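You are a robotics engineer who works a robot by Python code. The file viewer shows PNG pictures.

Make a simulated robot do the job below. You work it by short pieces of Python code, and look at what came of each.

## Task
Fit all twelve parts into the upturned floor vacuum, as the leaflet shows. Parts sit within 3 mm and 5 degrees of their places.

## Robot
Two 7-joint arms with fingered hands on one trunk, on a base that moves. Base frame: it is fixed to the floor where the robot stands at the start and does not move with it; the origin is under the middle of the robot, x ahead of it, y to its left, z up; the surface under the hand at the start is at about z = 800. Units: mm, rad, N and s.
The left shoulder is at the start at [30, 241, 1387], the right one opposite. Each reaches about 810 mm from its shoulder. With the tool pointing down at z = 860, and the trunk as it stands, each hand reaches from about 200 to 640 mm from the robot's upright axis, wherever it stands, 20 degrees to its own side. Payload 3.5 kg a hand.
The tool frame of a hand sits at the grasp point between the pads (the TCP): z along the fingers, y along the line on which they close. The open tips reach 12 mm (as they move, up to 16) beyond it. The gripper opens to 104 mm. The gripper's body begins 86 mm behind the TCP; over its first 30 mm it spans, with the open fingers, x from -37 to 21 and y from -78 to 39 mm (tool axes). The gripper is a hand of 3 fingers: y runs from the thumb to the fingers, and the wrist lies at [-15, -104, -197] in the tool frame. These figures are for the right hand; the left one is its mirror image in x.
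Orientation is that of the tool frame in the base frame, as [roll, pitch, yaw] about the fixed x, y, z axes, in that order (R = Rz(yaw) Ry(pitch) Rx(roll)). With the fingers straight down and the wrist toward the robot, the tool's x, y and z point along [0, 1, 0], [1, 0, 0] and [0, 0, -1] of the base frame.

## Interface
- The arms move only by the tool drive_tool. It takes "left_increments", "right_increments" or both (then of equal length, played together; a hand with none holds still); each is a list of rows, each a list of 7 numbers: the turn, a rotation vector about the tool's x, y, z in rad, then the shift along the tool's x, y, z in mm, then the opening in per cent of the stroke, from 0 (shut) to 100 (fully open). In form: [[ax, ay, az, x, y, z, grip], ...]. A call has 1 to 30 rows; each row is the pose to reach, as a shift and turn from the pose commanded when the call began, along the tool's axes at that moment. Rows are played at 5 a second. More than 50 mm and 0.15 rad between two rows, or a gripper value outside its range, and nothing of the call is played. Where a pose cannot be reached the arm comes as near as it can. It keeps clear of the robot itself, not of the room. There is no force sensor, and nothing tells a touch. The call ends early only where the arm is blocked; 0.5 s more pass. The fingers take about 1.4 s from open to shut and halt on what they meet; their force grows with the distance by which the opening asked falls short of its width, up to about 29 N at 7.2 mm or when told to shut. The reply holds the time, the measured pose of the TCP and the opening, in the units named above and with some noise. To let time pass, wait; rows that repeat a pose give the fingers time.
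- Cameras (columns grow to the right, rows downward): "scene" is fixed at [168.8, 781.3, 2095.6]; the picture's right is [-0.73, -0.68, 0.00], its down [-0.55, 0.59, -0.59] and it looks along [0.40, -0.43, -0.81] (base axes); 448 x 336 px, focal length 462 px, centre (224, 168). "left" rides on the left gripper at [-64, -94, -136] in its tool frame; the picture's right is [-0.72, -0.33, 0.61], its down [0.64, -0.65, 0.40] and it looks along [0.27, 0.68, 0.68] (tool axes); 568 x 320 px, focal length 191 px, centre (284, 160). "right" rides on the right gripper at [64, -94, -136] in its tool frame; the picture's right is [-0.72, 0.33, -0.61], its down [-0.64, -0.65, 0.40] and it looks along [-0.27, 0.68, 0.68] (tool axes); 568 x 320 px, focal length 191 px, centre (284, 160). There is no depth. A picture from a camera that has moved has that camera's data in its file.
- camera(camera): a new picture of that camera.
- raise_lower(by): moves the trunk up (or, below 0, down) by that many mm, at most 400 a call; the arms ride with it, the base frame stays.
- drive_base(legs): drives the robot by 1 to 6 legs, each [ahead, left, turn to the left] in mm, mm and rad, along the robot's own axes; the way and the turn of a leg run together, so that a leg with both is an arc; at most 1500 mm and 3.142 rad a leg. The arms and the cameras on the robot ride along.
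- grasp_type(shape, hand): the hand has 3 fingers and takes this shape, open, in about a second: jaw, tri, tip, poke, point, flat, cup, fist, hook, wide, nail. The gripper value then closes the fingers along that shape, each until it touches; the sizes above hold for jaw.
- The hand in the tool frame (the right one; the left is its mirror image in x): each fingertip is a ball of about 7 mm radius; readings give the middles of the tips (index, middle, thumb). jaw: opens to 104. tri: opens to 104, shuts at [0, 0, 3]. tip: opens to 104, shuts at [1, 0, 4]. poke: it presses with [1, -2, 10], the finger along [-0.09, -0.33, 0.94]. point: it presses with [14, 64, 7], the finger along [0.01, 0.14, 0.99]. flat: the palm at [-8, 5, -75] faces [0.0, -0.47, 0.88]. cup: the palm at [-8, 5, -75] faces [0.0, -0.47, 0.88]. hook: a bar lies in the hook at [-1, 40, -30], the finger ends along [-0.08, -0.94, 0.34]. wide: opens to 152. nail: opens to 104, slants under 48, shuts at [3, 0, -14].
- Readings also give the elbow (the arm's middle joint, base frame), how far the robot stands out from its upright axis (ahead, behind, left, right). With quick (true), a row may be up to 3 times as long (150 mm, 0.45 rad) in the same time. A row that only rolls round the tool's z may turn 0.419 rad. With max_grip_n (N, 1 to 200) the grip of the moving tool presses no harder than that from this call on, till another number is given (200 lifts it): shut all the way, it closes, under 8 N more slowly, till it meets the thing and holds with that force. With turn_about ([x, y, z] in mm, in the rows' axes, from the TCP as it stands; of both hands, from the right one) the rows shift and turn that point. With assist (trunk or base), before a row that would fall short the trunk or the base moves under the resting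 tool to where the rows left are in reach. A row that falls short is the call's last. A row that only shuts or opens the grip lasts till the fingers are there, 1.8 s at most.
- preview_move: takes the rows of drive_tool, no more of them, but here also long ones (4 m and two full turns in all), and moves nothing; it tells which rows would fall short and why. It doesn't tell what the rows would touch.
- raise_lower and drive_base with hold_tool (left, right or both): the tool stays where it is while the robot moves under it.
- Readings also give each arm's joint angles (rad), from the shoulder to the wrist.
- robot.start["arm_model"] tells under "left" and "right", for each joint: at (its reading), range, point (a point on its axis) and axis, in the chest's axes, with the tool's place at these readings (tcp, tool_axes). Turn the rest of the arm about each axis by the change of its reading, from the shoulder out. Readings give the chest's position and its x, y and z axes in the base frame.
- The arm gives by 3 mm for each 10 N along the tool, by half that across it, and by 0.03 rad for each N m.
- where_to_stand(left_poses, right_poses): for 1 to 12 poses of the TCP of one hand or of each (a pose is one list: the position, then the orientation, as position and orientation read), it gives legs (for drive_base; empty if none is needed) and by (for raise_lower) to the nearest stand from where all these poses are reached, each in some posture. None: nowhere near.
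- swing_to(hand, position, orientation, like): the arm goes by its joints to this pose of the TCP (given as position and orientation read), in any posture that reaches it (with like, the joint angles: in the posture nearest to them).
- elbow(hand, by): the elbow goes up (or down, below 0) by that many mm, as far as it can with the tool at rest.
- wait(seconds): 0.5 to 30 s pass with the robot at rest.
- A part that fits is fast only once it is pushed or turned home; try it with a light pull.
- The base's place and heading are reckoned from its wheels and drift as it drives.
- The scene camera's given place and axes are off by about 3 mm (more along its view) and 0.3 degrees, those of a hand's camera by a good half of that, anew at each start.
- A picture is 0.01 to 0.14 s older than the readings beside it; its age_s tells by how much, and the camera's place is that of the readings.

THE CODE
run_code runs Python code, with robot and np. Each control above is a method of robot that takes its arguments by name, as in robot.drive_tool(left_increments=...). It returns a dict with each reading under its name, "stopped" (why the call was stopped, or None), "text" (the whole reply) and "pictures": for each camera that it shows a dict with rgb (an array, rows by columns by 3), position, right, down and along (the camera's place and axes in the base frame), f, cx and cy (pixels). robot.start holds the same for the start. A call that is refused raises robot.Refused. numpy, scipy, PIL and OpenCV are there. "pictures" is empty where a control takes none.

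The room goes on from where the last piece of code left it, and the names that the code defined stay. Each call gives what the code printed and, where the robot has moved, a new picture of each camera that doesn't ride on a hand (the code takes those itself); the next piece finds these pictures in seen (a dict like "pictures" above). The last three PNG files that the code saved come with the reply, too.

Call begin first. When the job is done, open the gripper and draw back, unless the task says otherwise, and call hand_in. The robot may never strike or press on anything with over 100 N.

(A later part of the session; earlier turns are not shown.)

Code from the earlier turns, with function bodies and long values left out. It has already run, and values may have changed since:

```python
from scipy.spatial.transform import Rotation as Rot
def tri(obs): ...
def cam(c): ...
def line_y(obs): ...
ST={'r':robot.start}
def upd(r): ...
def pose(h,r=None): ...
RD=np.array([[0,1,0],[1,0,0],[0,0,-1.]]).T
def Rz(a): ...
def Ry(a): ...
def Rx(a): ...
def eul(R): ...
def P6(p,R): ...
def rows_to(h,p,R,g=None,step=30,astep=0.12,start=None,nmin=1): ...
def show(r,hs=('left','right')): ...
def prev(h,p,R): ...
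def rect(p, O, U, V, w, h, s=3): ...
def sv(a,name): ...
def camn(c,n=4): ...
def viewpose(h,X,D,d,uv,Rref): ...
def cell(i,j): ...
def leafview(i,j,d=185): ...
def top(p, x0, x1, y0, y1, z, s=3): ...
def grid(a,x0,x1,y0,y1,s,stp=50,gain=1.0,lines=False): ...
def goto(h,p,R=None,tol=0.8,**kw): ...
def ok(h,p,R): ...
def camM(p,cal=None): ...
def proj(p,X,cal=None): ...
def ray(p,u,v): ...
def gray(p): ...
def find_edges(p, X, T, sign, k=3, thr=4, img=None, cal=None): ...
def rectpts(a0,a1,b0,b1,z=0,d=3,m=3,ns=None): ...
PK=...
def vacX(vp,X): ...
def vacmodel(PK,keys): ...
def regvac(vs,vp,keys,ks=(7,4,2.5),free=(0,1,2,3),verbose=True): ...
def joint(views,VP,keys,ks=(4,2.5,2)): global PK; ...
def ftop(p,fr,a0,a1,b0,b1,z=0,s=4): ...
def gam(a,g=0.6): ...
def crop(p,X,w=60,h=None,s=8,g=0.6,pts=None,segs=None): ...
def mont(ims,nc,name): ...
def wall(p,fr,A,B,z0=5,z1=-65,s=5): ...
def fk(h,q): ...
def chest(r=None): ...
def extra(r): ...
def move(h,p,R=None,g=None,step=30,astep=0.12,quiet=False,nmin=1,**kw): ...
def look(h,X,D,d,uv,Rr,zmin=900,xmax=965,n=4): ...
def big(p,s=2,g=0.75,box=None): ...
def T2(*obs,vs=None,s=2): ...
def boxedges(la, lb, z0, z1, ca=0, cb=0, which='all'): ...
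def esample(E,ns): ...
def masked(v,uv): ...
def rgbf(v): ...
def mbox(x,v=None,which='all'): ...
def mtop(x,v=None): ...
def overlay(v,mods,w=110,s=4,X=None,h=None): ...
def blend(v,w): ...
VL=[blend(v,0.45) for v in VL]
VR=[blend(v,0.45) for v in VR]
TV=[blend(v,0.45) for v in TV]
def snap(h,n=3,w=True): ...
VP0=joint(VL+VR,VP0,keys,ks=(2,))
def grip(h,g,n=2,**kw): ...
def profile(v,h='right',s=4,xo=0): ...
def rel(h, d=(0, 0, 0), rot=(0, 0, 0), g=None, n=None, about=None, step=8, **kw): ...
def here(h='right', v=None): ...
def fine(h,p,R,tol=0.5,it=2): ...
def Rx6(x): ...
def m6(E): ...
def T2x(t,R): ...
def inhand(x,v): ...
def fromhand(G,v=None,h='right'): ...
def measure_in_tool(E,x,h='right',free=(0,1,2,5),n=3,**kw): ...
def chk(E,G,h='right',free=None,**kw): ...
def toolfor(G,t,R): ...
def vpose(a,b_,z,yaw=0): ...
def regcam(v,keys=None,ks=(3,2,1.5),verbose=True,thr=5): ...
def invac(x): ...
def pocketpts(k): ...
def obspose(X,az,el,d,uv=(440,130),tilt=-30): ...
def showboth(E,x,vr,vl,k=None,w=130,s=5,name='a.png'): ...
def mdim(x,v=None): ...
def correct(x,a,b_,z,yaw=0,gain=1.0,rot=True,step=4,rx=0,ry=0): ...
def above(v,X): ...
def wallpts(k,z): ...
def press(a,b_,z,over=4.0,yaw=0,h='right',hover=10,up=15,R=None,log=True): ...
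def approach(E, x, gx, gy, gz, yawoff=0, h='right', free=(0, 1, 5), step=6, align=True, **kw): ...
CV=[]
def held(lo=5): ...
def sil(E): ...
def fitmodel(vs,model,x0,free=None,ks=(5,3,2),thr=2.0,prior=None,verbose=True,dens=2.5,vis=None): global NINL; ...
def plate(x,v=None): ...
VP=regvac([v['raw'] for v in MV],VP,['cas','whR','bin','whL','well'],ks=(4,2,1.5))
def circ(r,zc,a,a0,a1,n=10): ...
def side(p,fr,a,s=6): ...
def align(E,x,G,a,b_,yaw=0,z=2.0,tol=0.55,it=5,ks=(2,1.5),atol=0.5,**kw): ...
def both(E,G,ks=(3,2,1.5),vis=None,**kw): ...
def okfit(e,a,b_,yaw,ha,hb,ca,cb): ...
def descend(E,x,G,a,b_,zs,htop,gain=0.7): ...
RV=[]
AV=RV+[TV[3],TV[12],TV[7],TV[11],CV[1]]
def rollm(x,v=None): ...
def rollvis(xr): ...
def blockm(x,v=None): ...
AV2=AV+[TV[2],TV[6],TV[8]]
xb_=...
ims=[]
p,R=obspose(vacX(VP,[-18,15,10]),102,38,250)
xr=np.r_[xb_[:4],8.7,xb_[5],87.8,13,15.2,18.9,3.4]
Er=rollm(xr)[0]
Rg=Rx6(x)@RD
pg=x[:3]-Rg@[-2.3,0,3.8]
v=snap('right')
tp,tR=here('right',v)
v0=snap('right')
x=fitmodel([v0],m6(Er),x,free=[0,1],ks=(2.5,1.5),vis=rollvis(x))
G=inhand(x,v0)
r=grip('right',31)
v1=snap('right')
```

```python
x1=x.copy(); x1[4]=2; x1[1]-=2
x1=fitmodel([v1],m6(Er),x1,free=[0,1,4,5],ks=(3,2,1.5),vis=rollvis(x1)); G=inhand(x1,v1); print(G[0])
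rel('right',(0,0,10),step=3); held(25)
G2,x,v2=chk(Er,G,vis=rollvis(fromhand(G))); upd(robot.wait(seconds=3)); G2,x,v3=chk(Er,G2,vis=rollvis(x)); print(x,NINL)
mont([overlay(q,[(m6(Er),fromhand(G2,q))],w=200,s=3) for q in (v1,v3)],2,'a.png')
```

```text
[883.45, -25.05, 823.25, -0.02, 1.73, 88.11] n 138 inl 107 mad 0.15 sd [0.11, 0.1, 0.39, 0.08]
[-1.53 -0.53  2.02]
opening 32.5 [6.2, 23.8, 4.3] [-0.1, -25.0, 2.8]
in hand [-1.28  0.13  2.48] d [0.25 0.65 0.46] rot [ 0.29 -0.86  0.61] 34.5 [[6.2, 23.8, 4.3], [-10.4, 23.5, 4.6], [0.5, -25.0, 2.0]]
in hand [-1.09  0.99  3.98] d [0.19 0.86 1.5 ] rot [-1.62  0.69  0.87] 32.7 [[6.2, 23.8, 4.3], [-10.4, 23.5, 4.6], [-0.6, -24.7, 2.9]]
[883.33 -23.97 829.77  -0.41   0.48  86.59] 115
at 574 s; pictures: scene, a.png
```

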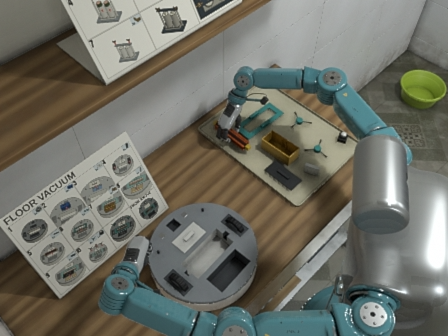

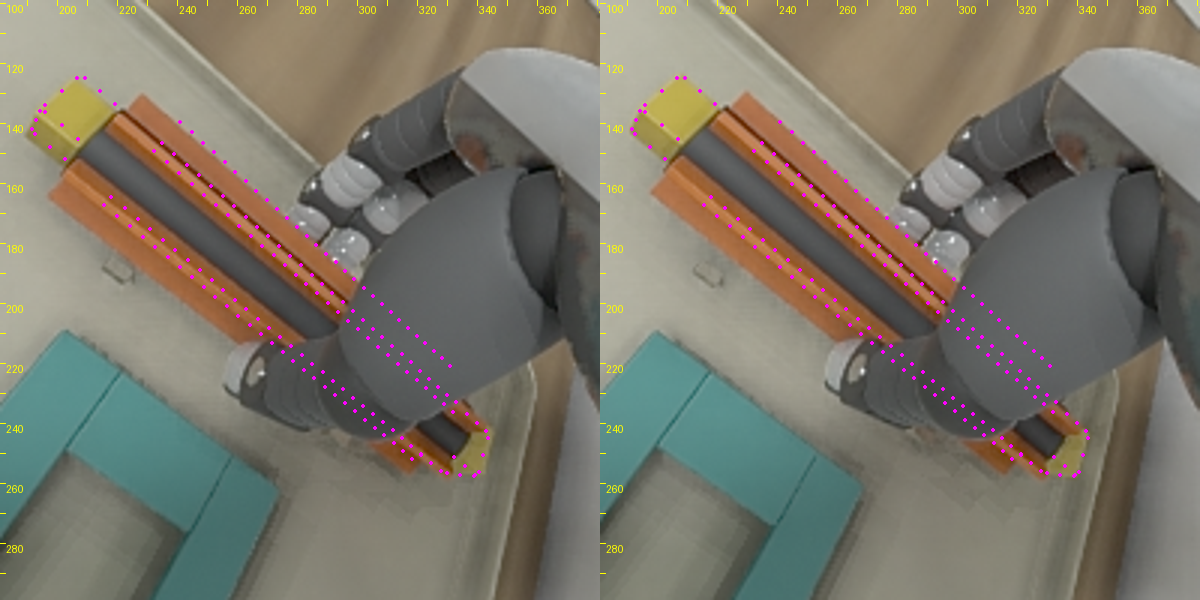

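```python
G=G2
for i in range(3):
    upd(robot.wait(seconds=2.5)); G2,x,v=chk(Er,G,vis=rollvis(x)); print(x,NINL,np.abs(v['rgb'][120:190,190:250]-v3['rgb'][120:190,190:250]).mean())
```

```text
in hand [-0.92  0.22  4.22] d [ 0.17 -0.78  0.24] rot [ 6.69  0.12 -0.42] 31.9 [[5.8, 24.5, 4.3], [-11.6, 23.9, 3.8], [-0.5, -26.0, 2.7]]
[883.14 -24.76 829.64  -0.44   7.16  87.  ] 100 11.9839945
in hand [-0.93  0.93  3.92] d [ 0.16 -0.06 -0.06] rot [-1.31 -0.4  -0.12] 33.9 [[6.7, 23.7, 3.4], [-10.7, 23.0, 3.6], [-0.4, -25.4, 2.5]]
[883.17 -24.02 829.83  -0.75  -0.85  86.77] 115 4.7752647
in hand [-0.95  0.88  3.87] d [ 0.14 -0.11 -0.11] rot [-1.3  -0.34 -0.17] 33.9 [[6.7, 23.7, 3.4], [-10.7, 23.0, 3.6], [-0.4, -25.4, 2.5]]
[883.19 -24.05 829.9   -0.69  -0.83  86.81] 114 7.0089684
at 583 s; pictures: scene
```

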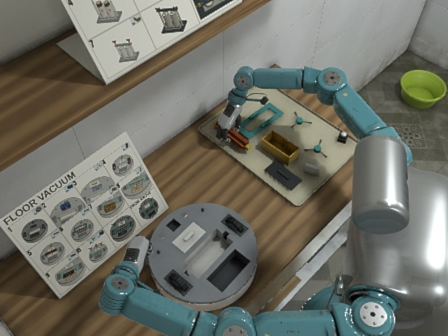

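```python
G=G2
rel('right',(0,0,100),step=14); held(25)
p,R=toolfor(G,np.array([760,150,935.]),Rz(40)); move('right',p,R,step=25,astep=0.08,quiet=True); held(25)
vl=snap('left'); regvac([vl],VP,['cas','whL','well','bin'],ks=(5,3,2),free=(0,1,3))
p,R=toolfor(G,*vpose(-17.8,0,55)); print(prev('right',p,R)[:100]); move('right',p,R,step=25,astep=0.08); held(25)
rel('right',(0,0,-25),step=8)
def bothr(G,ks=(3,2,1.5),up=False):
    vr=regcam(snap('right'),verbose=False); vl=regcam(snap('left',w=False),verbose=False)
    x0=fromhand(G,vr); rv=rollvis(x0)
    x=fitmodel([vr,vl],m6(Er),x0,ks=ks,vis=(lambda v,X:rv(v,X)&above(v,X)),verbose=False); G2=inhand(x,vr)
    print('in vac',invac(x),'inl',NINL,'reg',len(vr['regpts']),len(vl['regpts']),'in hand',G2[0],'open',ST['r']['right_opening'])
    return x,G2,vr,vl
x,G,vr,vl=bothr(G,ks=(4,3,2,1.5))
showboth(Er,x,vr,vl,w=216,s=3)
```

```text
opening 33.9 [6.7, 23.7, 3.4] [-0.4, -25.4, 2.5]
opening 33.9 [6.7, 23.7, 3.4] [-0.8, -24.5, 1.1]
vac [626.22, 377.63, 872.94, 1.97] n 189 mad 0.14
every row is in reach
right fingertips at the last pose, as now bent (base frame): [[631.0, 387.0, 9
right at [608.  379.6 933.5] err [-0.5   1.54  1.59] ang [-0.1  0.  -0.2] open 33.9 elb [561.5, 81.5, 1166.5] q [2.28, -0.24, -1.84, 1.14, 1.63, -1.49, 1.73]
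opening 33.9 [6.7, 23.7, 3.4] [-0.8, -24.5, 1.1]
in vac [-17.45   2.13  31.36   1.09   0.55   0.32] inl 282 reg 224 211 in hand [-0.85 -0.58  2.28] open 33.9
at 592 s; pictures: scene, a.png
```

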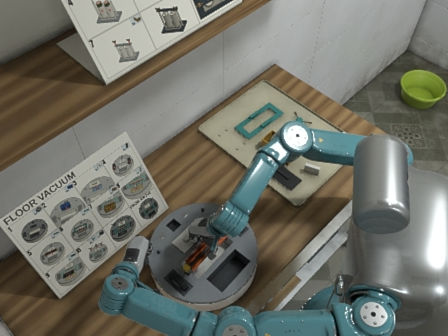

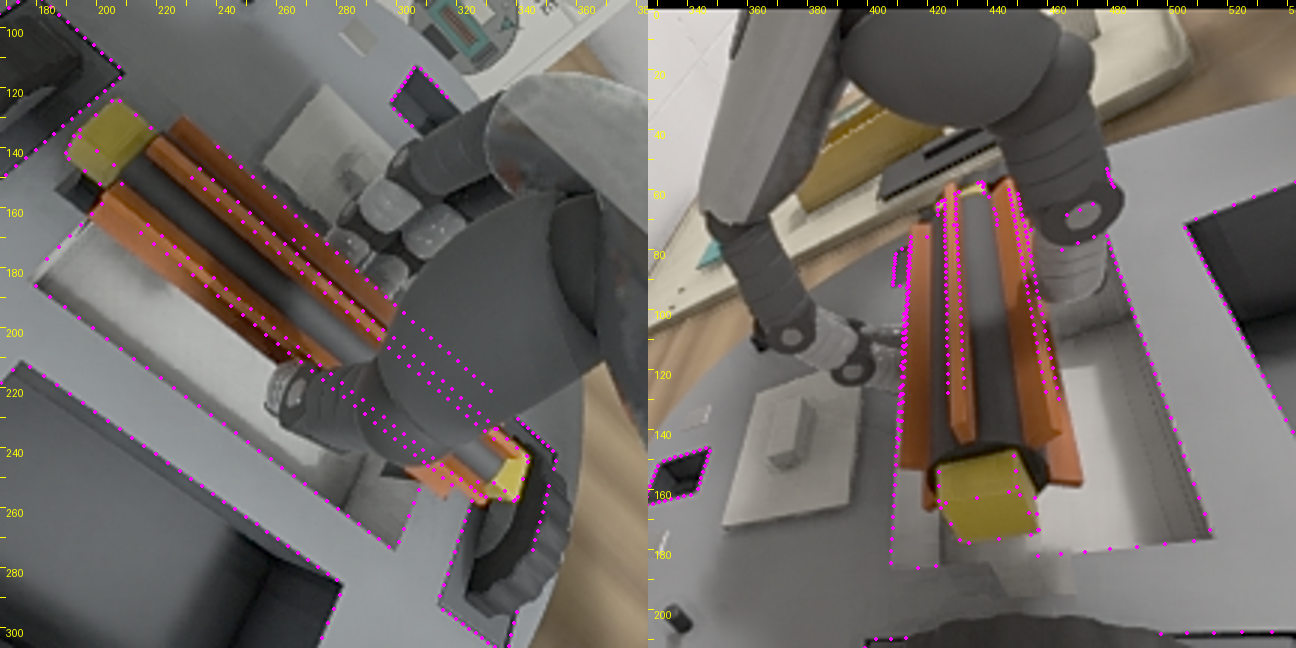

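```python
def alignr(x,G,z,tol=0.55,it=4,ry=0):
    for i in range(it):
        e=invac(x)
        t,R=vpose(-17.85,0,z); R=R@Ry(np.clip(e[4],-2.5,2.5) if abs(e[4])<3.5 else 0)
        rv=np.degrees(Rot.from_matrix(R@Rx6(x).T).as_rotvec()); rv=np.where(np.abs(rv)<0.2,0,rv)
        d=t-x[:3]; g=0.85 if i==0 else 0.65; d[:2]*=g
        rel('right',d,rv*g,about=x[:3],step=4)
        x,G,vr,vl=bothr(G,ks=(2.5,1.5)); e=invac(x)
        if abs(e[0]+17.85)+82*np.radians(abs(e[5]))<tol+0.25 and abs(e[1])<tol and abs(e[3])<0.8 and abs(e[4])<3.5: break
    return x,G,vr,vl
x,G,vr,vl=alignr(x,G,22.5,tol=0.7,it=3)
x,G,vr,vl=alignr(x,G,10.5,it=4)
showboth(Er,x,vr,vl,w=216,s=3)
```

```text
in vac [-18.06  -0.85  23.29   0.47   0.29  -0.12] inl 286 reg 227 192 in hand [-0.86 -0.71  2.14] open 33.9
in vac [-17.88   0.45  21.83  -0.28   0.45  -0.08] inl 284 reg 233 195 in hand [-0.86 -0.66  2.14] open 33.9
in vac [-18.55   0.36  11.1   -0.02   0.46  -0.08] inl 273 reg 229 194 in hand [-0.86 -0.87  2.03] open 33.9
in vac [-17.81  -0.33  10.75  -0.03   0.31  -0.09] inl 276 reg 229 196 in hand [-0.87 -0.81  2.07] open 33.9
at 598 s; pictures: scene, a.png
```

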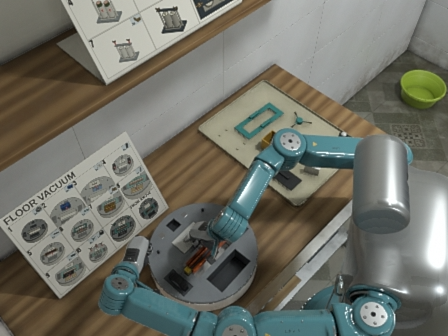

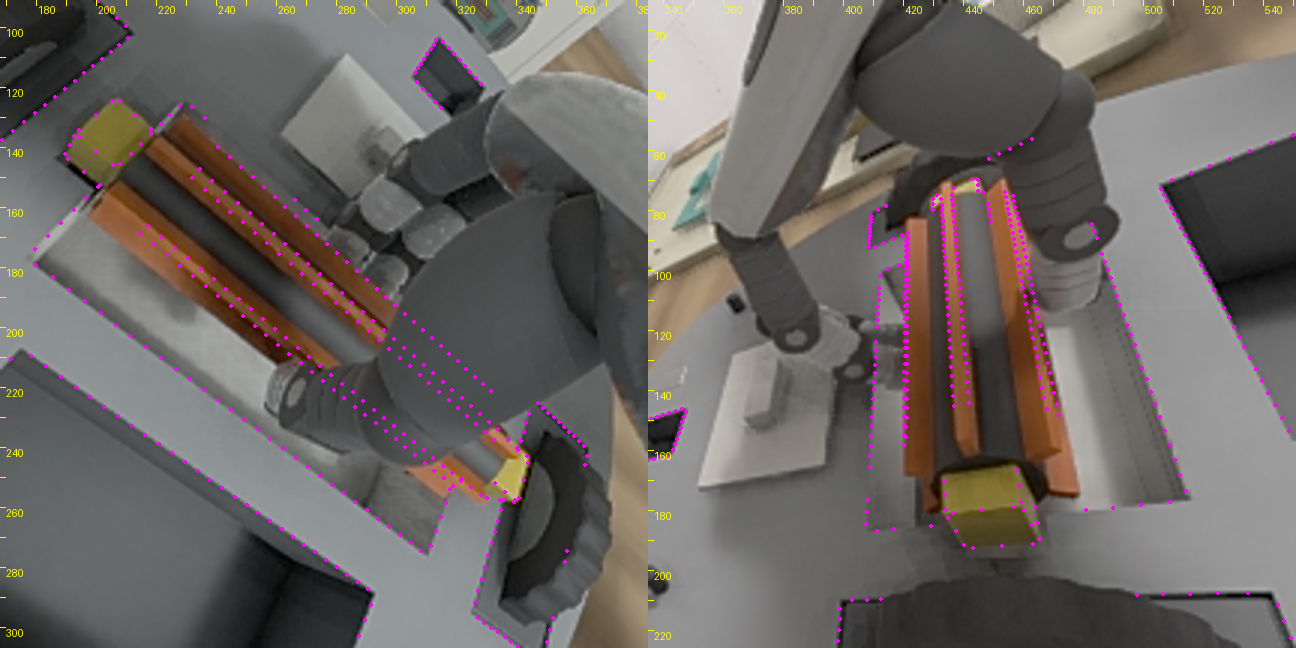

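```python
rel('right',(0,0,-6.2),step=1.5); x,G,vr,vl=bothr(G,ks=(2.5,1.5)); print(ST['r']['right_fingertips'])
e=invac(x)
if e[2]<6.2:
    rel('right',Rz(VP[3])@[(-17.85-e[0])*0.6,0,-3.5],Rz(VP[3])@[0,-3.5,0],about=x[:3],n=3); x,G,vr,vl=bothr(G,ks=(2.5,1.5)); print(ST['r']['right_fingertips'])
showboth(Er,x,vr,vl,w=216,s=3)
```

```text
in vac [-18.86  -0.67   6.94  -1.04  -0.44  -0.38] inl 268 reg 226 197 in hand [-0.71 -2.18  2.12] open 34.4
[[5.7, 23.2, 4.3], [-10.1, 21.7, 3.6], [-0.4, -25.3, 2.6]]
at 599 s; pictures: scene, a.png
```

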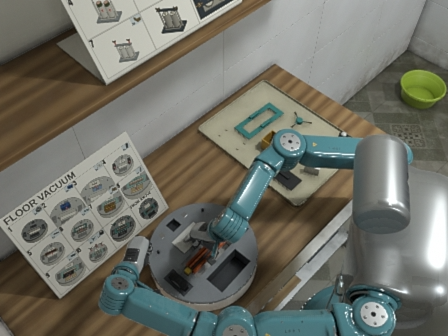

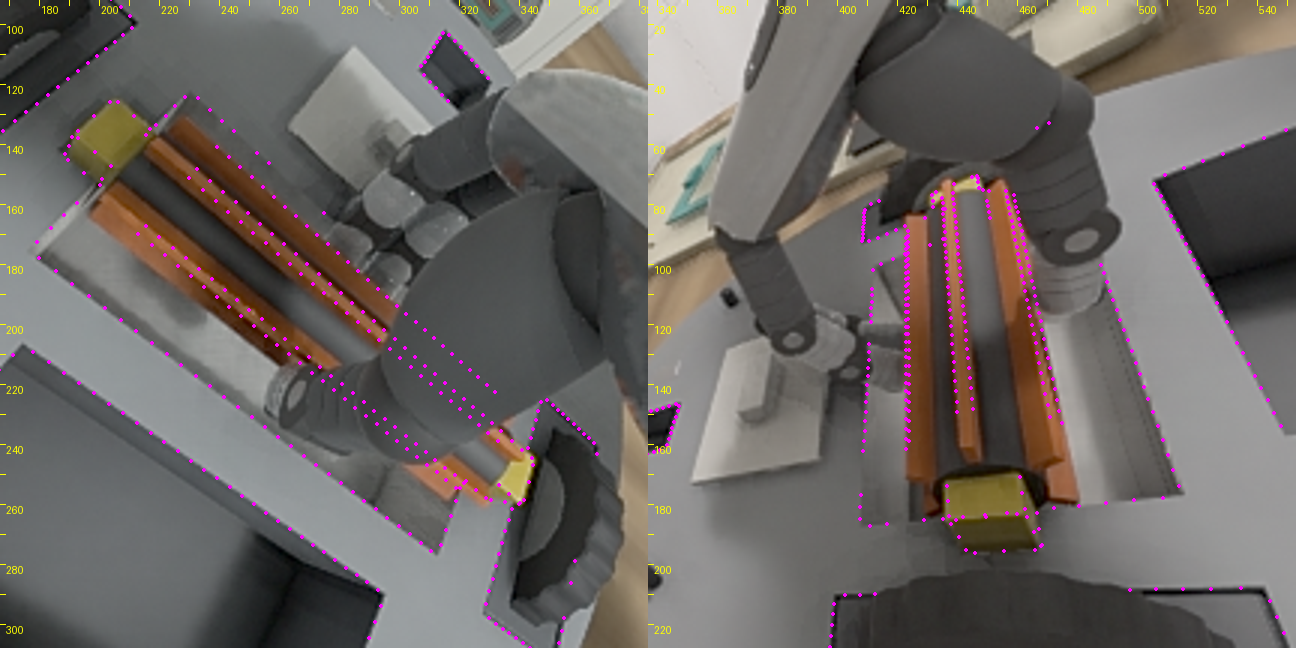

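```python
rel('right',(0,0,4.5),step=2); x,G,vr,vl=bothr(G,ks=(2.5,1.5))
def roll_to(x,z,ry,g=0.8):
    t,R=vpose(-17.85,0,z); R=R@Ry(ry); rv=np.degrees(Rot.from_matrix(R@Rx6(x).T).as_rotvec()); rv=np.where(np.abs(rv)<0.2,0,rv)
    d=t-x[:3]; d[:2]*=g; rel('right',d,rv*(1 if np.abs(rv).max()>2 else g),about=x[:3],n=3)
roll_to(x,9.5,-4.3); x,G,vr,vl=bothr(G,ks=(2.5,1.5))
for i in range(3):
    e=invac(x)
    if abs(e[0]+17.85)+82*np.radians(abs(e[5]))<0.5 and abs(e[1])<0.5 and abs(e[3])<0.5: break
    roll_to(x,9.3,-4.0,0.65); x,G,vr,vl=bothr(G,ks=(2.5,1.5))
e=invac(x); rel('right',(0,0,3.0-e[2]),step=1.5); x,G,vr,vl=bothr(G,ks=(2.5,1.5)); print(ST['r']['right_fingertips'])
showboth(Er,x,vr,vl,w=216,s=3)
```

```text
in vac [-18.43   0.13   7.94  -1.14  -1.4    0.1 ] inl 282 reg 228 200 in hand [-1.23 -1.47  3.07] open 32.4
in vac [-18.26   1.09   7.75   0.72  -4.09  -0.3 ] inl 244 reg 232 200 in hand [-0.91 -1.05  3.57] open 31.4
in vac [-17.89  -0.73   8.96  -2.03  -3.53   0.46] inl 192 reg 223 197 in hand [-1.03 -0.78  4.36] open 31.4
in vac [-17.96  -1.08   8.83   0.93  -3.78   0.51] inl 198 reg 220 190 in hand [-1.19 -0.6   4.88] open 31.4
in vac [-17.35   0.65   9.45  -0.44  -4.35  -0.02] inl 213 reg 228 190 in hand [-1.06 -0.85  4.33] open 31.4
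in vac [-17.74  -0.1    3.93  -2.91  -3.93   0.07] inl 211 reg 222 194 in hand [-1.09 -1.01  4.57] open 31.4
[[5.6, 24.2, 3.6], [-10.9, 23.0, 3.8], [0.0, -25.8, 3.9]]
at 609 s; pictures: scene, a.png
```

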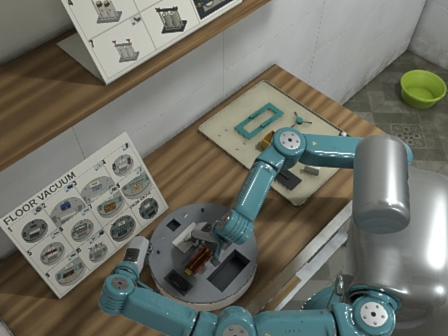

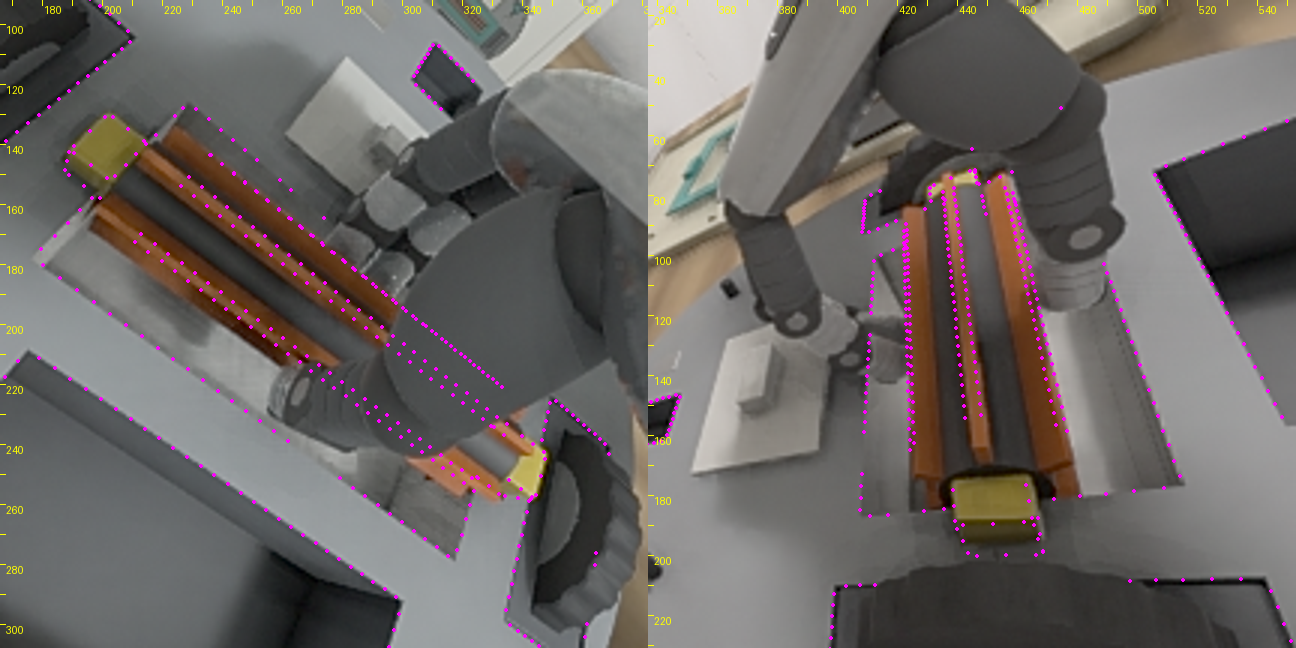

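```python
def nseg(k):
    a0,a1,b0,b1=PK[k]; c=vacX(VP,[[a0,b0,0],[a1,b0,0],[a1,b1,0],[a0,b1,0]]); return [(c[i],c[(i+1)%4]) for i in range(4)]
def bpts(x):
    E,R,t=blockm(np.r_[x,xr[6:9]]); Q=esample(E,[5]*len(E))[0]; return Q@R.T+t
mont([crop(q,vacX(VP,[-18,s_*82,3]),w=50,s=12,segs=nseg(k),pts=bpts(x)) for k,s_ in (('nL',1),('nR',-1)) for q in (vr,vl)],2,'a.png')
# refit notch outlines from the first survey
for k in ('nL','nR'):
    a0,a1,b0,b1=PK[k]; sg=1 if k=='nL' else -1
    def nm(y,v=None):
        up=np.array([0,0,1.]);E=[(np.array([y[0],sg*77,0]),np.array([y[0],sg*88,0]),up,up),(np.array([y[1],sg*77,0]),np.array([y[1],sg*88,0]),up,up),(np.array([y[0],y[2],0]),np.array([y[1],y[2],0]),up,up)]
        return E,Rz(VP0[3]),VP0[:3]
    fitmodel(VL+VR,nm,[-26.3,-9.4,sg*88.6],ks=(2,1.5),dens=1.5)
```

```text
[-26.4, -9.7, 89.02] n 253 inl 207 mad 0.24 sd [0.09, 0.1, 0.1]
[-26.19, -9.78, -88.63] n 224 inl 161 mad 0.3 sd [0.09, 0.1, 0.15]
at 609 s; pictures: a.png
```

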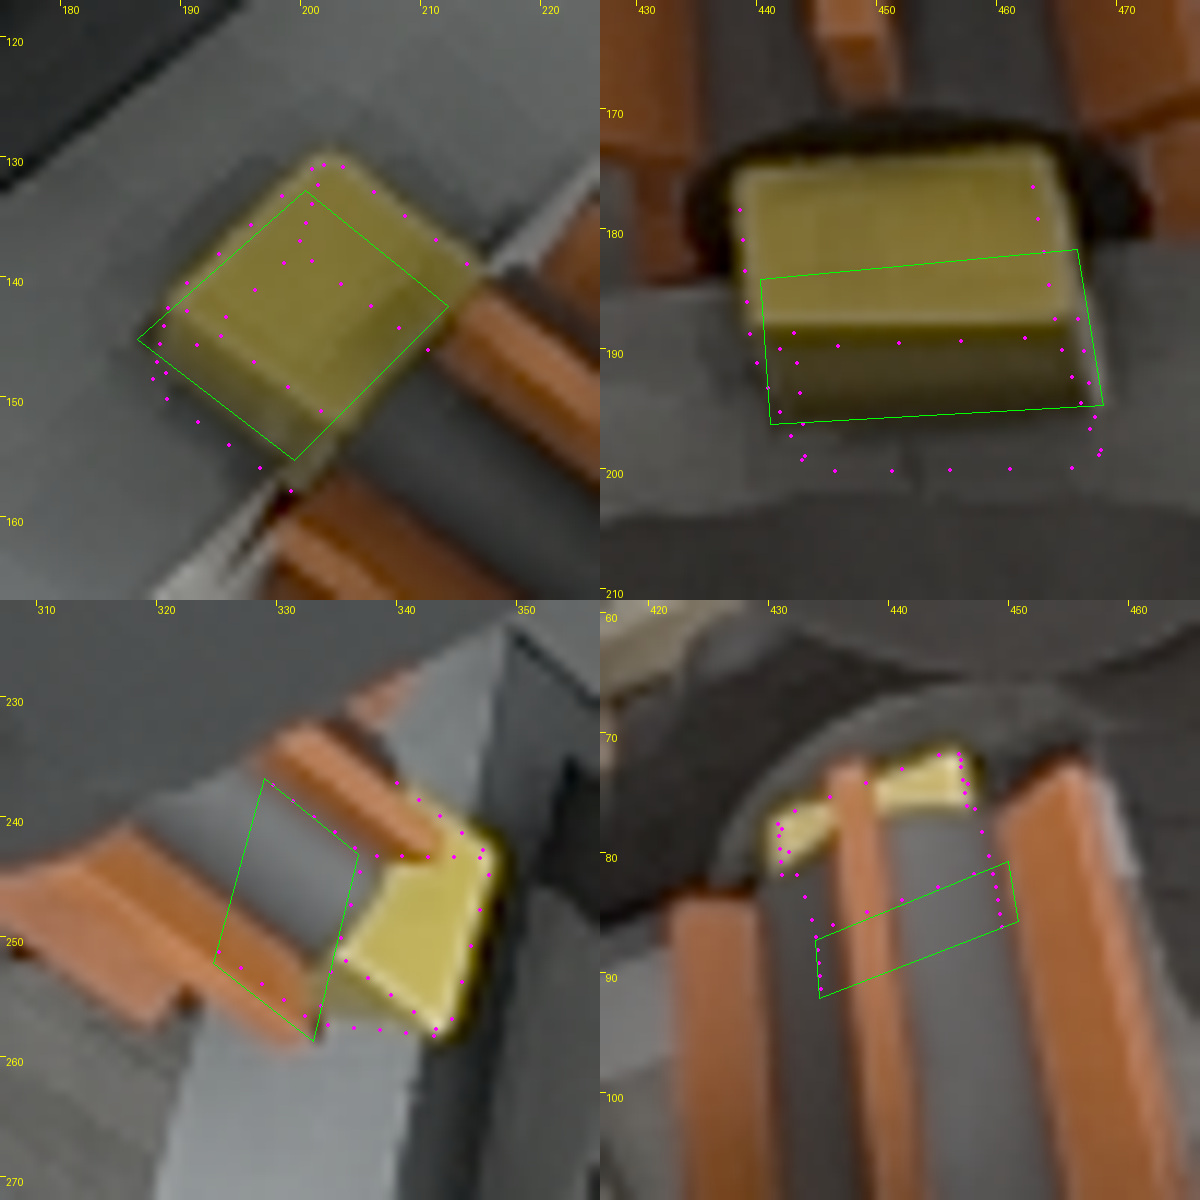

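```python
rel('right',Rz(VP[3])@[-0.2,1.3,0.5],Rz(VP[3])@[1.2,2.0,0],about=x[:3],n=3); x,G,vr,vl=bothr(G,ks=(2.5,1.5)); print(ST['r']['right_fingertips'])
mont([crop(q,vacX(VP,[-18,s_*82,3]),w=50,s=12,segs=nseg(k),pts=bpts(x)) for k,s_ in (('nL',1),('nR',-1)) for q in (vr,vl)],2,'a.png')
```

```text
in vac [-18.42   0.5    5.42  -1.08  -3.57  -0.21] inl 247 reg 235 200 in hand [-1.1  -1.7   3.83] open 31.2
[[5.7, 23.2, 3.4], [-10.7, 22.8, 4.4], [0.0, -25.8, 3.9]]
at 610 s; pictures: scene, a.png
```

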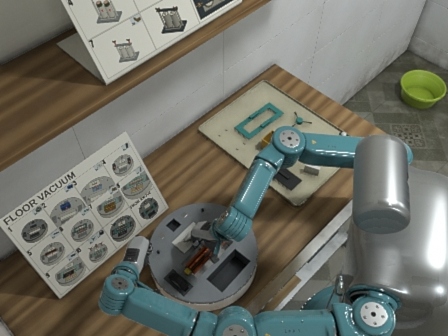

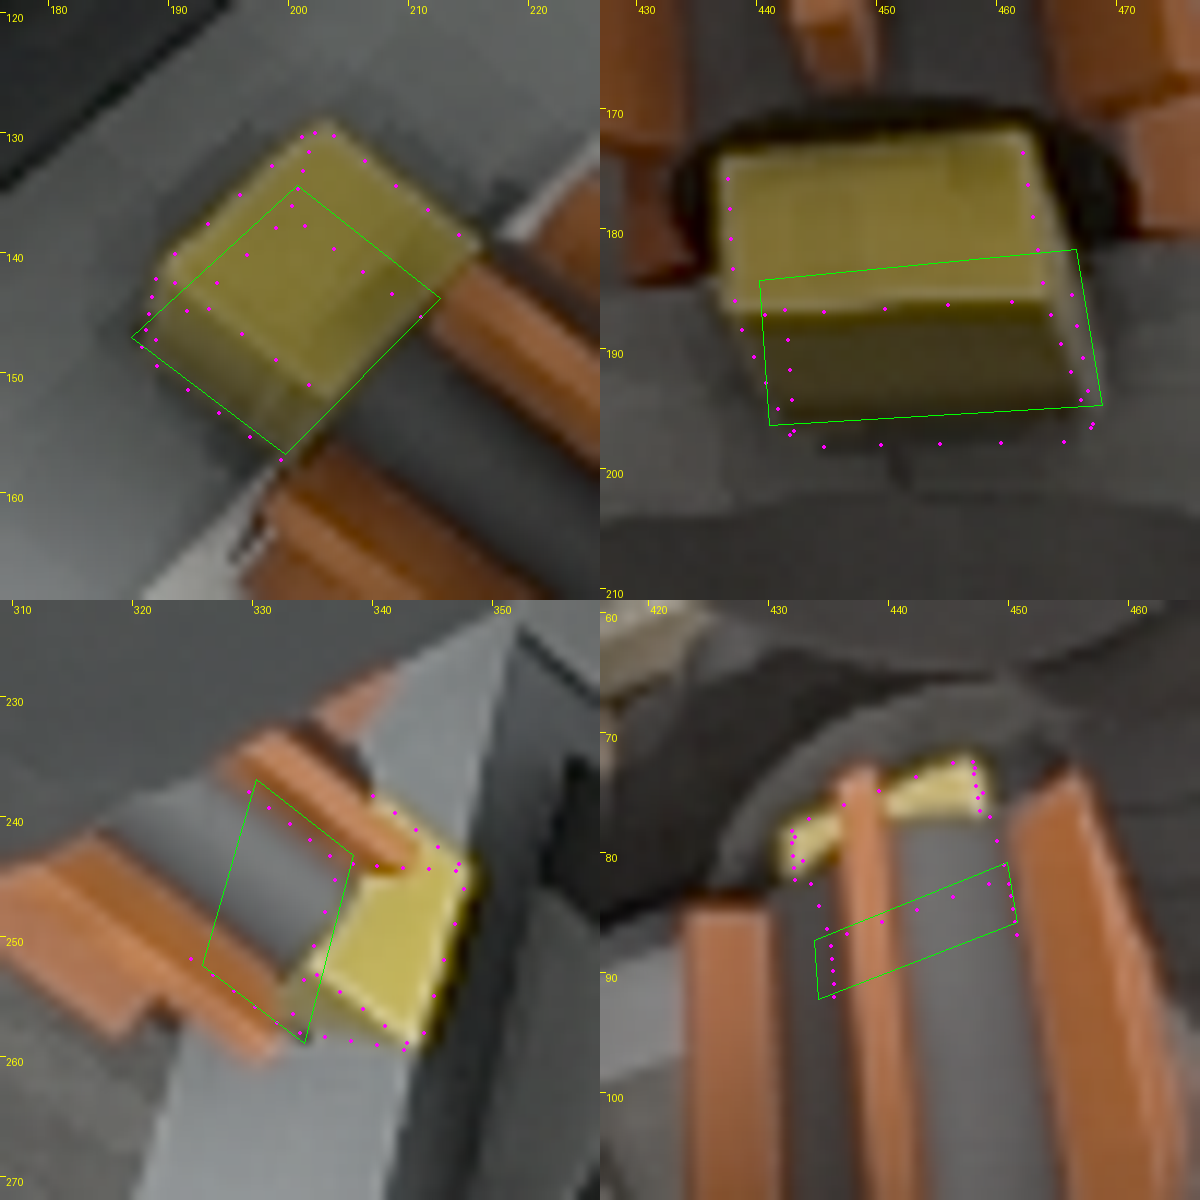

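```python
rel('right',Rz(VP[3])@[0,0,-1.5],Rz(VP[3])@[1.5,0,0],about=x[:3],n=3); x,G,vr,vl=bothr(G,ks=(2.5,1.5)); print(ST['r']['right_fingertips'])
e=invac(x); print('ends z',e[2]+82*np.radians(e[3]),e[2]-82*np.radians(e[3]))
mont([crop(q,vacX(VP,[-18,s_*82,3]),w=50,s=12,segs=nseg(k),pts=bpts(x)) for k,s_ in (('nL',1),('nR',-1)) for q in (vr,vl)],2,'a.png')
```

```text
in vac [-18.29   0.04   5.29  -0.7   -4.    -0.18] inl 243 reg 227 200 in hand [-1.08 -1.89  3.85] open 31.4
[[5.7, 23.2, 3.4], [-10.7, 22.8, 4.4], [0.0, -25.8, 3.9]]
ends z 4.297488374791242 6.2876860573711335
at 611 s; pictures: scene, a.png
```

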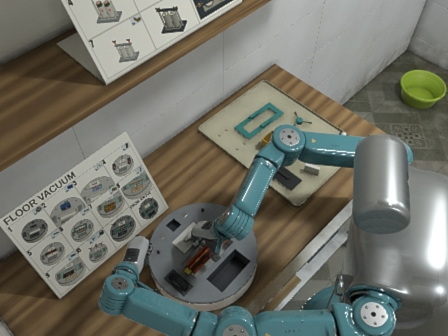

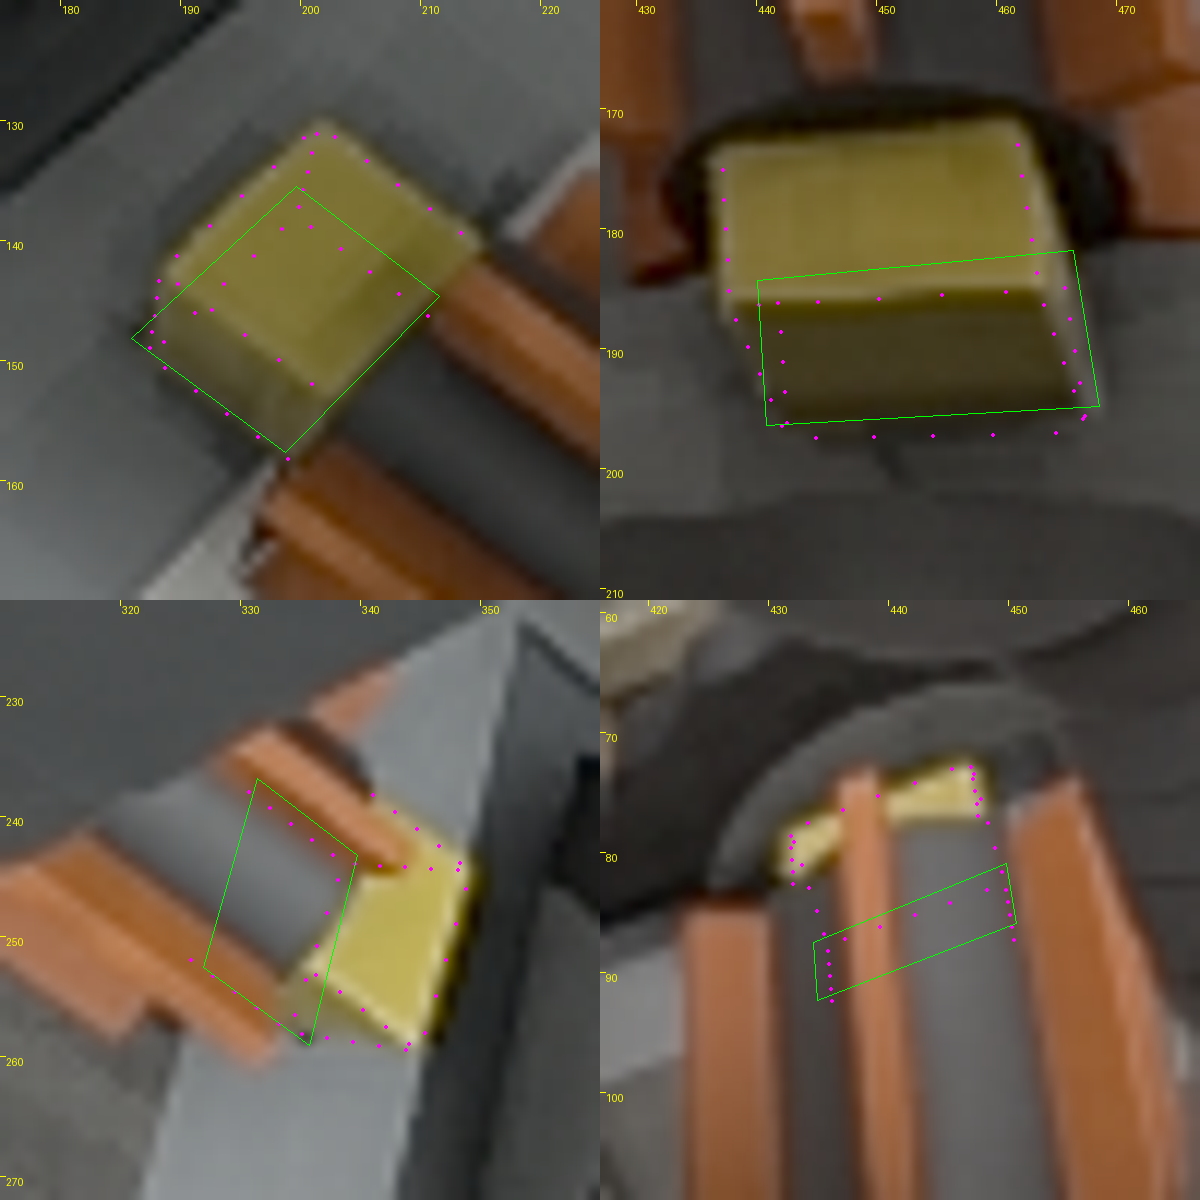

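```python
rel('right',Rz(VP[3])@[-0.8,0,0.8],n=1)
r=grip('right',37.5,n=3); print(r['right_opening'],r['right_fingertips'])
rel('right',(0,0,50),step=8)
vr=regcam(snap('right'));vl=regcam(snap('left',w=False))
mont([crop(q,vacX(VP,[-18,0,0]),w=216,s=3) for q in (vr,vl)],2,'a.png')
```

```text
37.6 [[6.2, 27.0, 3.3], [-11.0, 23.3, 2.6], [-0.4, -30.1, 4.2]]
 reg right [-0.16 -1.12  0.52 -2.46 -0.13 -1.21] n 229 inl 216 mad 0.16
 reg left [ 0.05  0.79  0.27  2.21 -0.66 -0.76] n 226 inl 204 mad 0.13
at 616 s; pictures: scene, a.png
```

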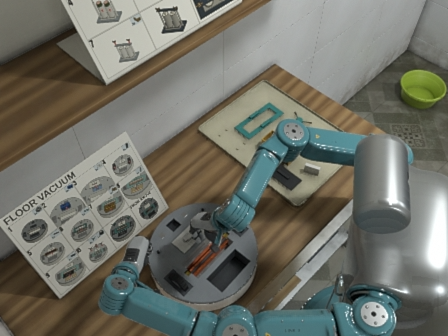

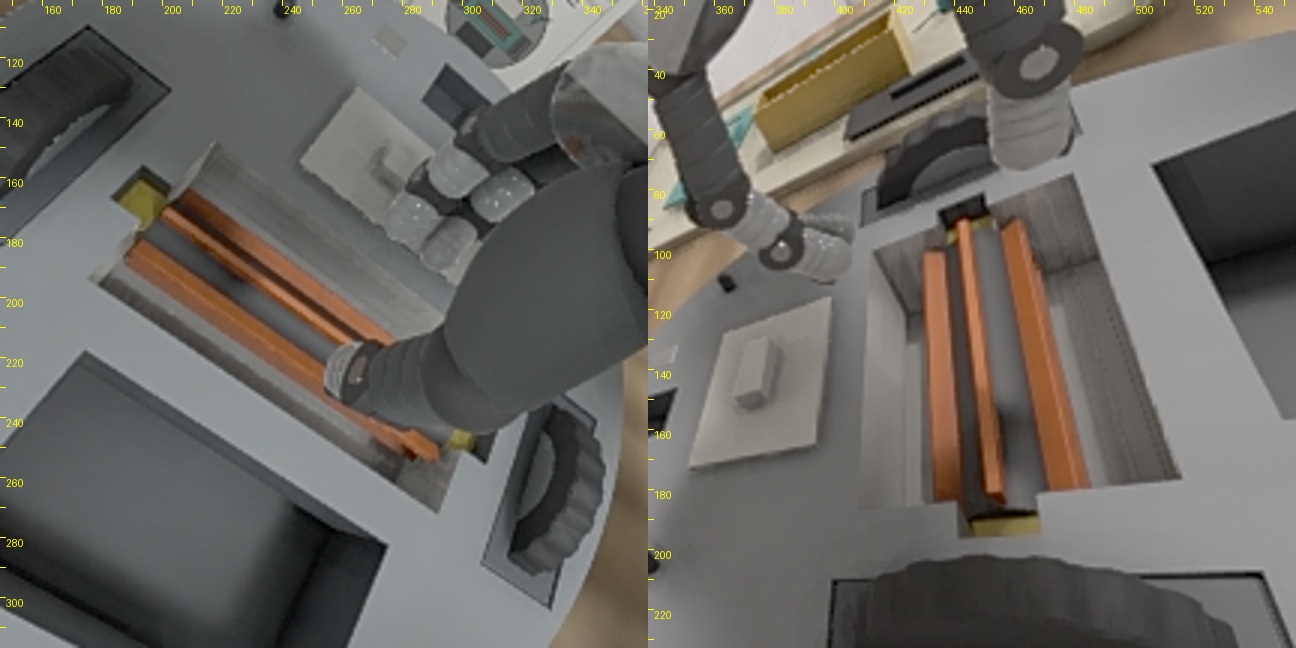

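```python
def finsm(x,v=None):
    E,R,t=rollm(np.r_[x[:6],xr[6:]]); return E[-6:],R,t
def fitroll(vs):
    best=None
    for z0 in (-17,-19.5,-22):
        x=fitmodel(vs,finsm,np.r_[vacX(VP,[-18,0,z0]),0,0,VP[3]],free=[0,2,3,4,5],ks=(3,2,1.5),verbose=False)
        if best is None or NINL>best[0]: best=(NINL,x)
    print('roller',invac(best[1]),best[0]); return best[1]
x=fitroll([vr,vl])
rel('right',(0,0,10),step=15)
upd(robot.grasp_type(shape='poke',hand='right'))
v,vl=press(-17,50,-1,over=6,up=12)
v,vl=press(-17,-50,-1,over=6,up=30)
MV=[regcam(snap('right')),regcam(snap('left',w=False))]
v=look('right',vacX(VP,[-18,0,0]),(0.1,0.6,-1),240,(148,150),Rz(50)@RD,zmin=915)
if v: MV.append(regcam(v))
x=fitroll(MV)
mont([overlay(q,[(finsm,x)],w=216,s=3) for q in MV],2,'a.png')
```

```text
roller [-19.11   0.04 -17.54   0.62   2.06   0.36] 313
!! ['right hand out of reach, approached as far as the arm can: row 3 (row 3: joint 2 at its end (1 is at the shoulder); short by 5.0 mm and 0.017 rad)'] None
!! ['right hand out of reach, approached as far as the arm can: row 1 (row 1: joint 2 at its end (1 is at the shoulder); short by 7.0 mm and 0.017 rad)'] None
!! ['right hand out of reach, approached as far as the arm can: row 1 (row 1: joint 2 at its end (1 is at the shoulder); short by 6.0 mm and 0.017 rad)'] None
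!! ['right hand out of reach, approached as far as the arm can: row 4 (row 4: joint 2 at its end (1 is at the shoulder); short by 3.0 mm and 0.0 rad)'] None
tip bottom at [-22.43  47.41   6.9 ] asked -7 tip [2.4, 0.4, 2.1]
tip bottom at [-16.3  -50.24  -2.39] asked -7 tip [1.8, 0.6, 2.4]
 reg right [-0.05 -0.33 -0.5   0.2  -0.93 -1.64] n 225 inl 197 mad 0.2
 reg left [-0.08  0.13  0.03  0.98 -0.87 -0.52] n 238 inl 216 mad 0.11
view [698.73 295.69 945.85] [176.  -2. 140.] elb [664.8, -87.3, 1102.6]
 reg right [-0.02 -1.49 -0.41 -0.03 -0.01  0.22] n 239 inl 220 mad 0.1
roller [-18.99   0.03 -18.57   0.03   1.77   0.12] 597
at 634 s; pictures: scene, a.png
```

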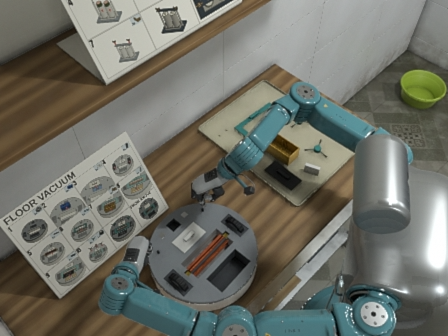

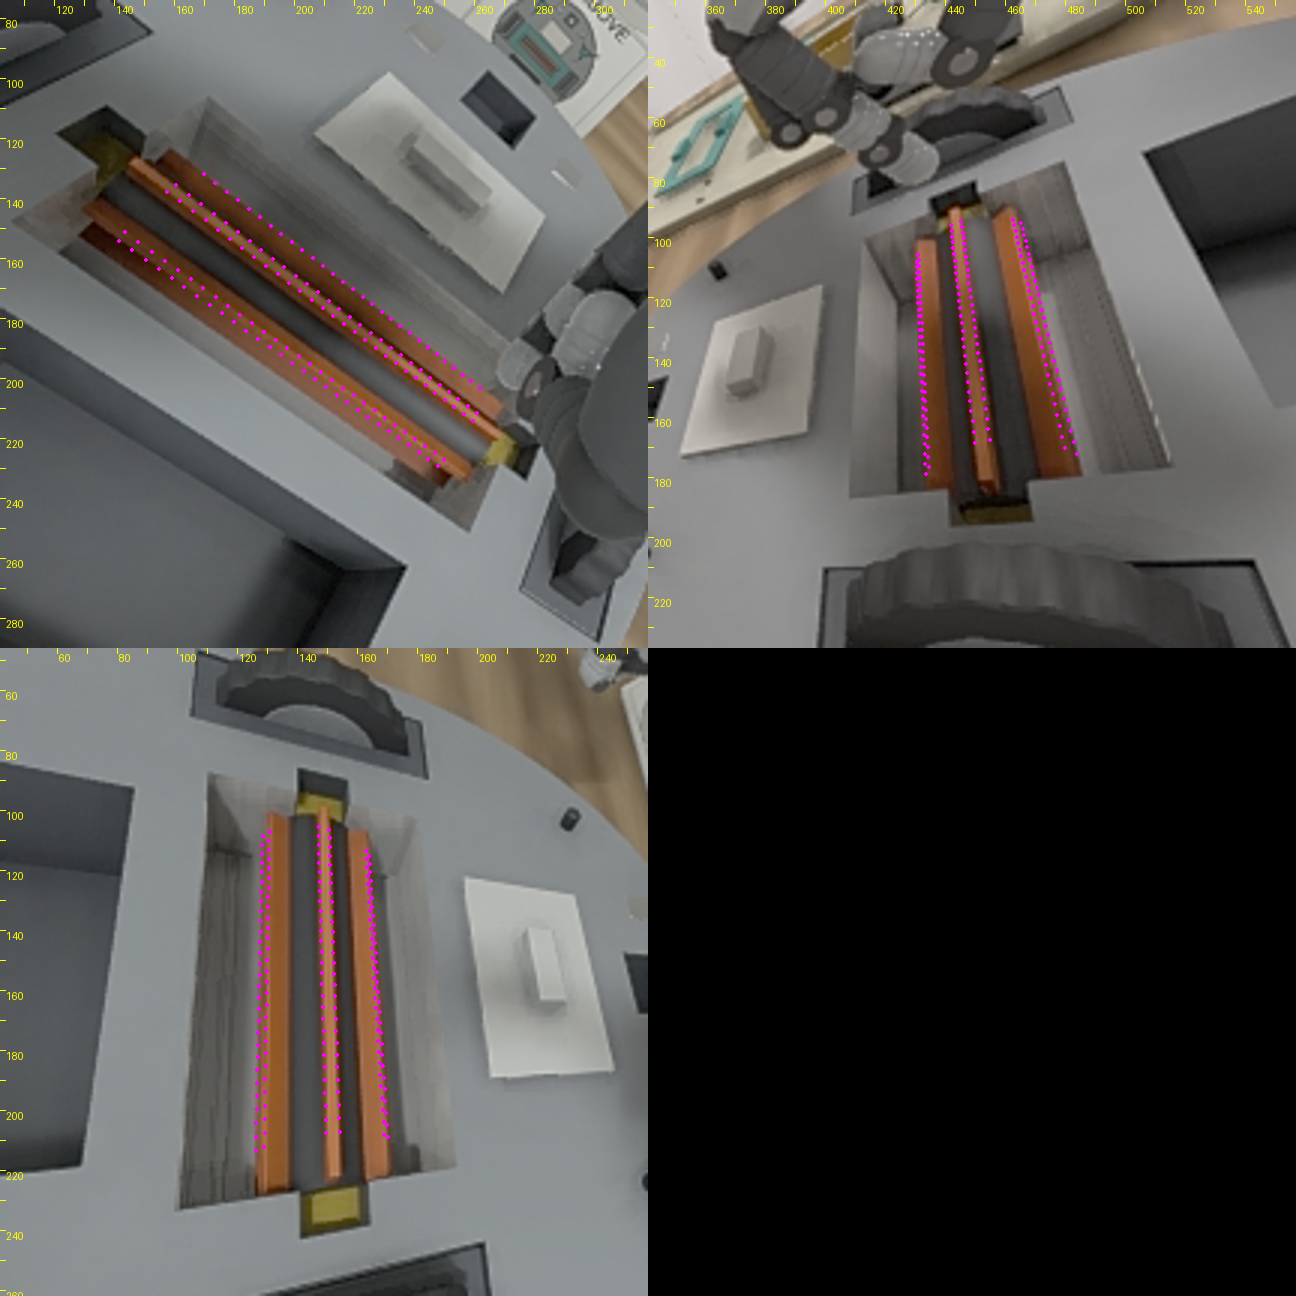

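```python
v,vl=press(-17,50,-1,over=6,up=40,yaw=55)
MV=[regcam(snap('right')),regcam(snap('left',w=False))]; x=fitroll(MV)
def framem(x,v=None):
    la,lb,wa,wb,ha,hw,hl,hh=x[6:14]
    E=sil(boxedges(la,lb,5.7,8.3))
    # window: top edges only
    E+=[(A,B,n2,n2) for A,B,n1,n2 in boxedges(wa,wb,5.7,8.3,which='top')]
    for s_ in (1,-1): E+=boxedges(hw,hl,8.3,8.3+hh,ca=s_*ha,which='top')
    return E,Rx6(x),np.array(x[:3])
FV=[TV[i] for i in (0,1,2,3,4,5,6,12)]+CV+RV
xf=fitmodel(FV,framem,[867.2,-160.3,805,0,0,-3.6,77.3,187.2,40,143.7,29.4,11,45,8.5],free=[0,1,2,5,6,7,8,9,10,11,12,13],ks=(2.5,1.5,1.2))
mont([overlay(FV[i],[(framem,xf)],w=108,s=6,X=xf[:3]+[-10,0,12]) for i in (0,2,4,9)],2,'a.png')
```

```text
tip bottom at [-15.83  50.2   -2.63] asked -7 tip [2.1, 0.2, 2.7]
 reg right [ 0.41 -0.1  -0.12  0.31 -1.43 -0.4 ] n 156 inl 137 mad 0.1
 reg left [-0.01  0.29  0.02  1.85 -1.26 -0.96] n 206 inl 189 mad 0.12
roller [-19.03   0.04 -18.64   0.48   1.79   0.42] 275
[866.85, -160.37, 805.6, 0.0, 0.0, -3.63, 77.56, 187.72, 39.98, 144.65, 29.54, 11.69, 42.75, 8.73] n 4277 inl 3166 mad 0.26 sd [0.02, 0.03, 0.06, 0.02, 0.05, 0.09, 0.05, 0.1, 0.04, 0.08, 0.13, 0.09]
at 641 s; pictures: scene, a.png
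```

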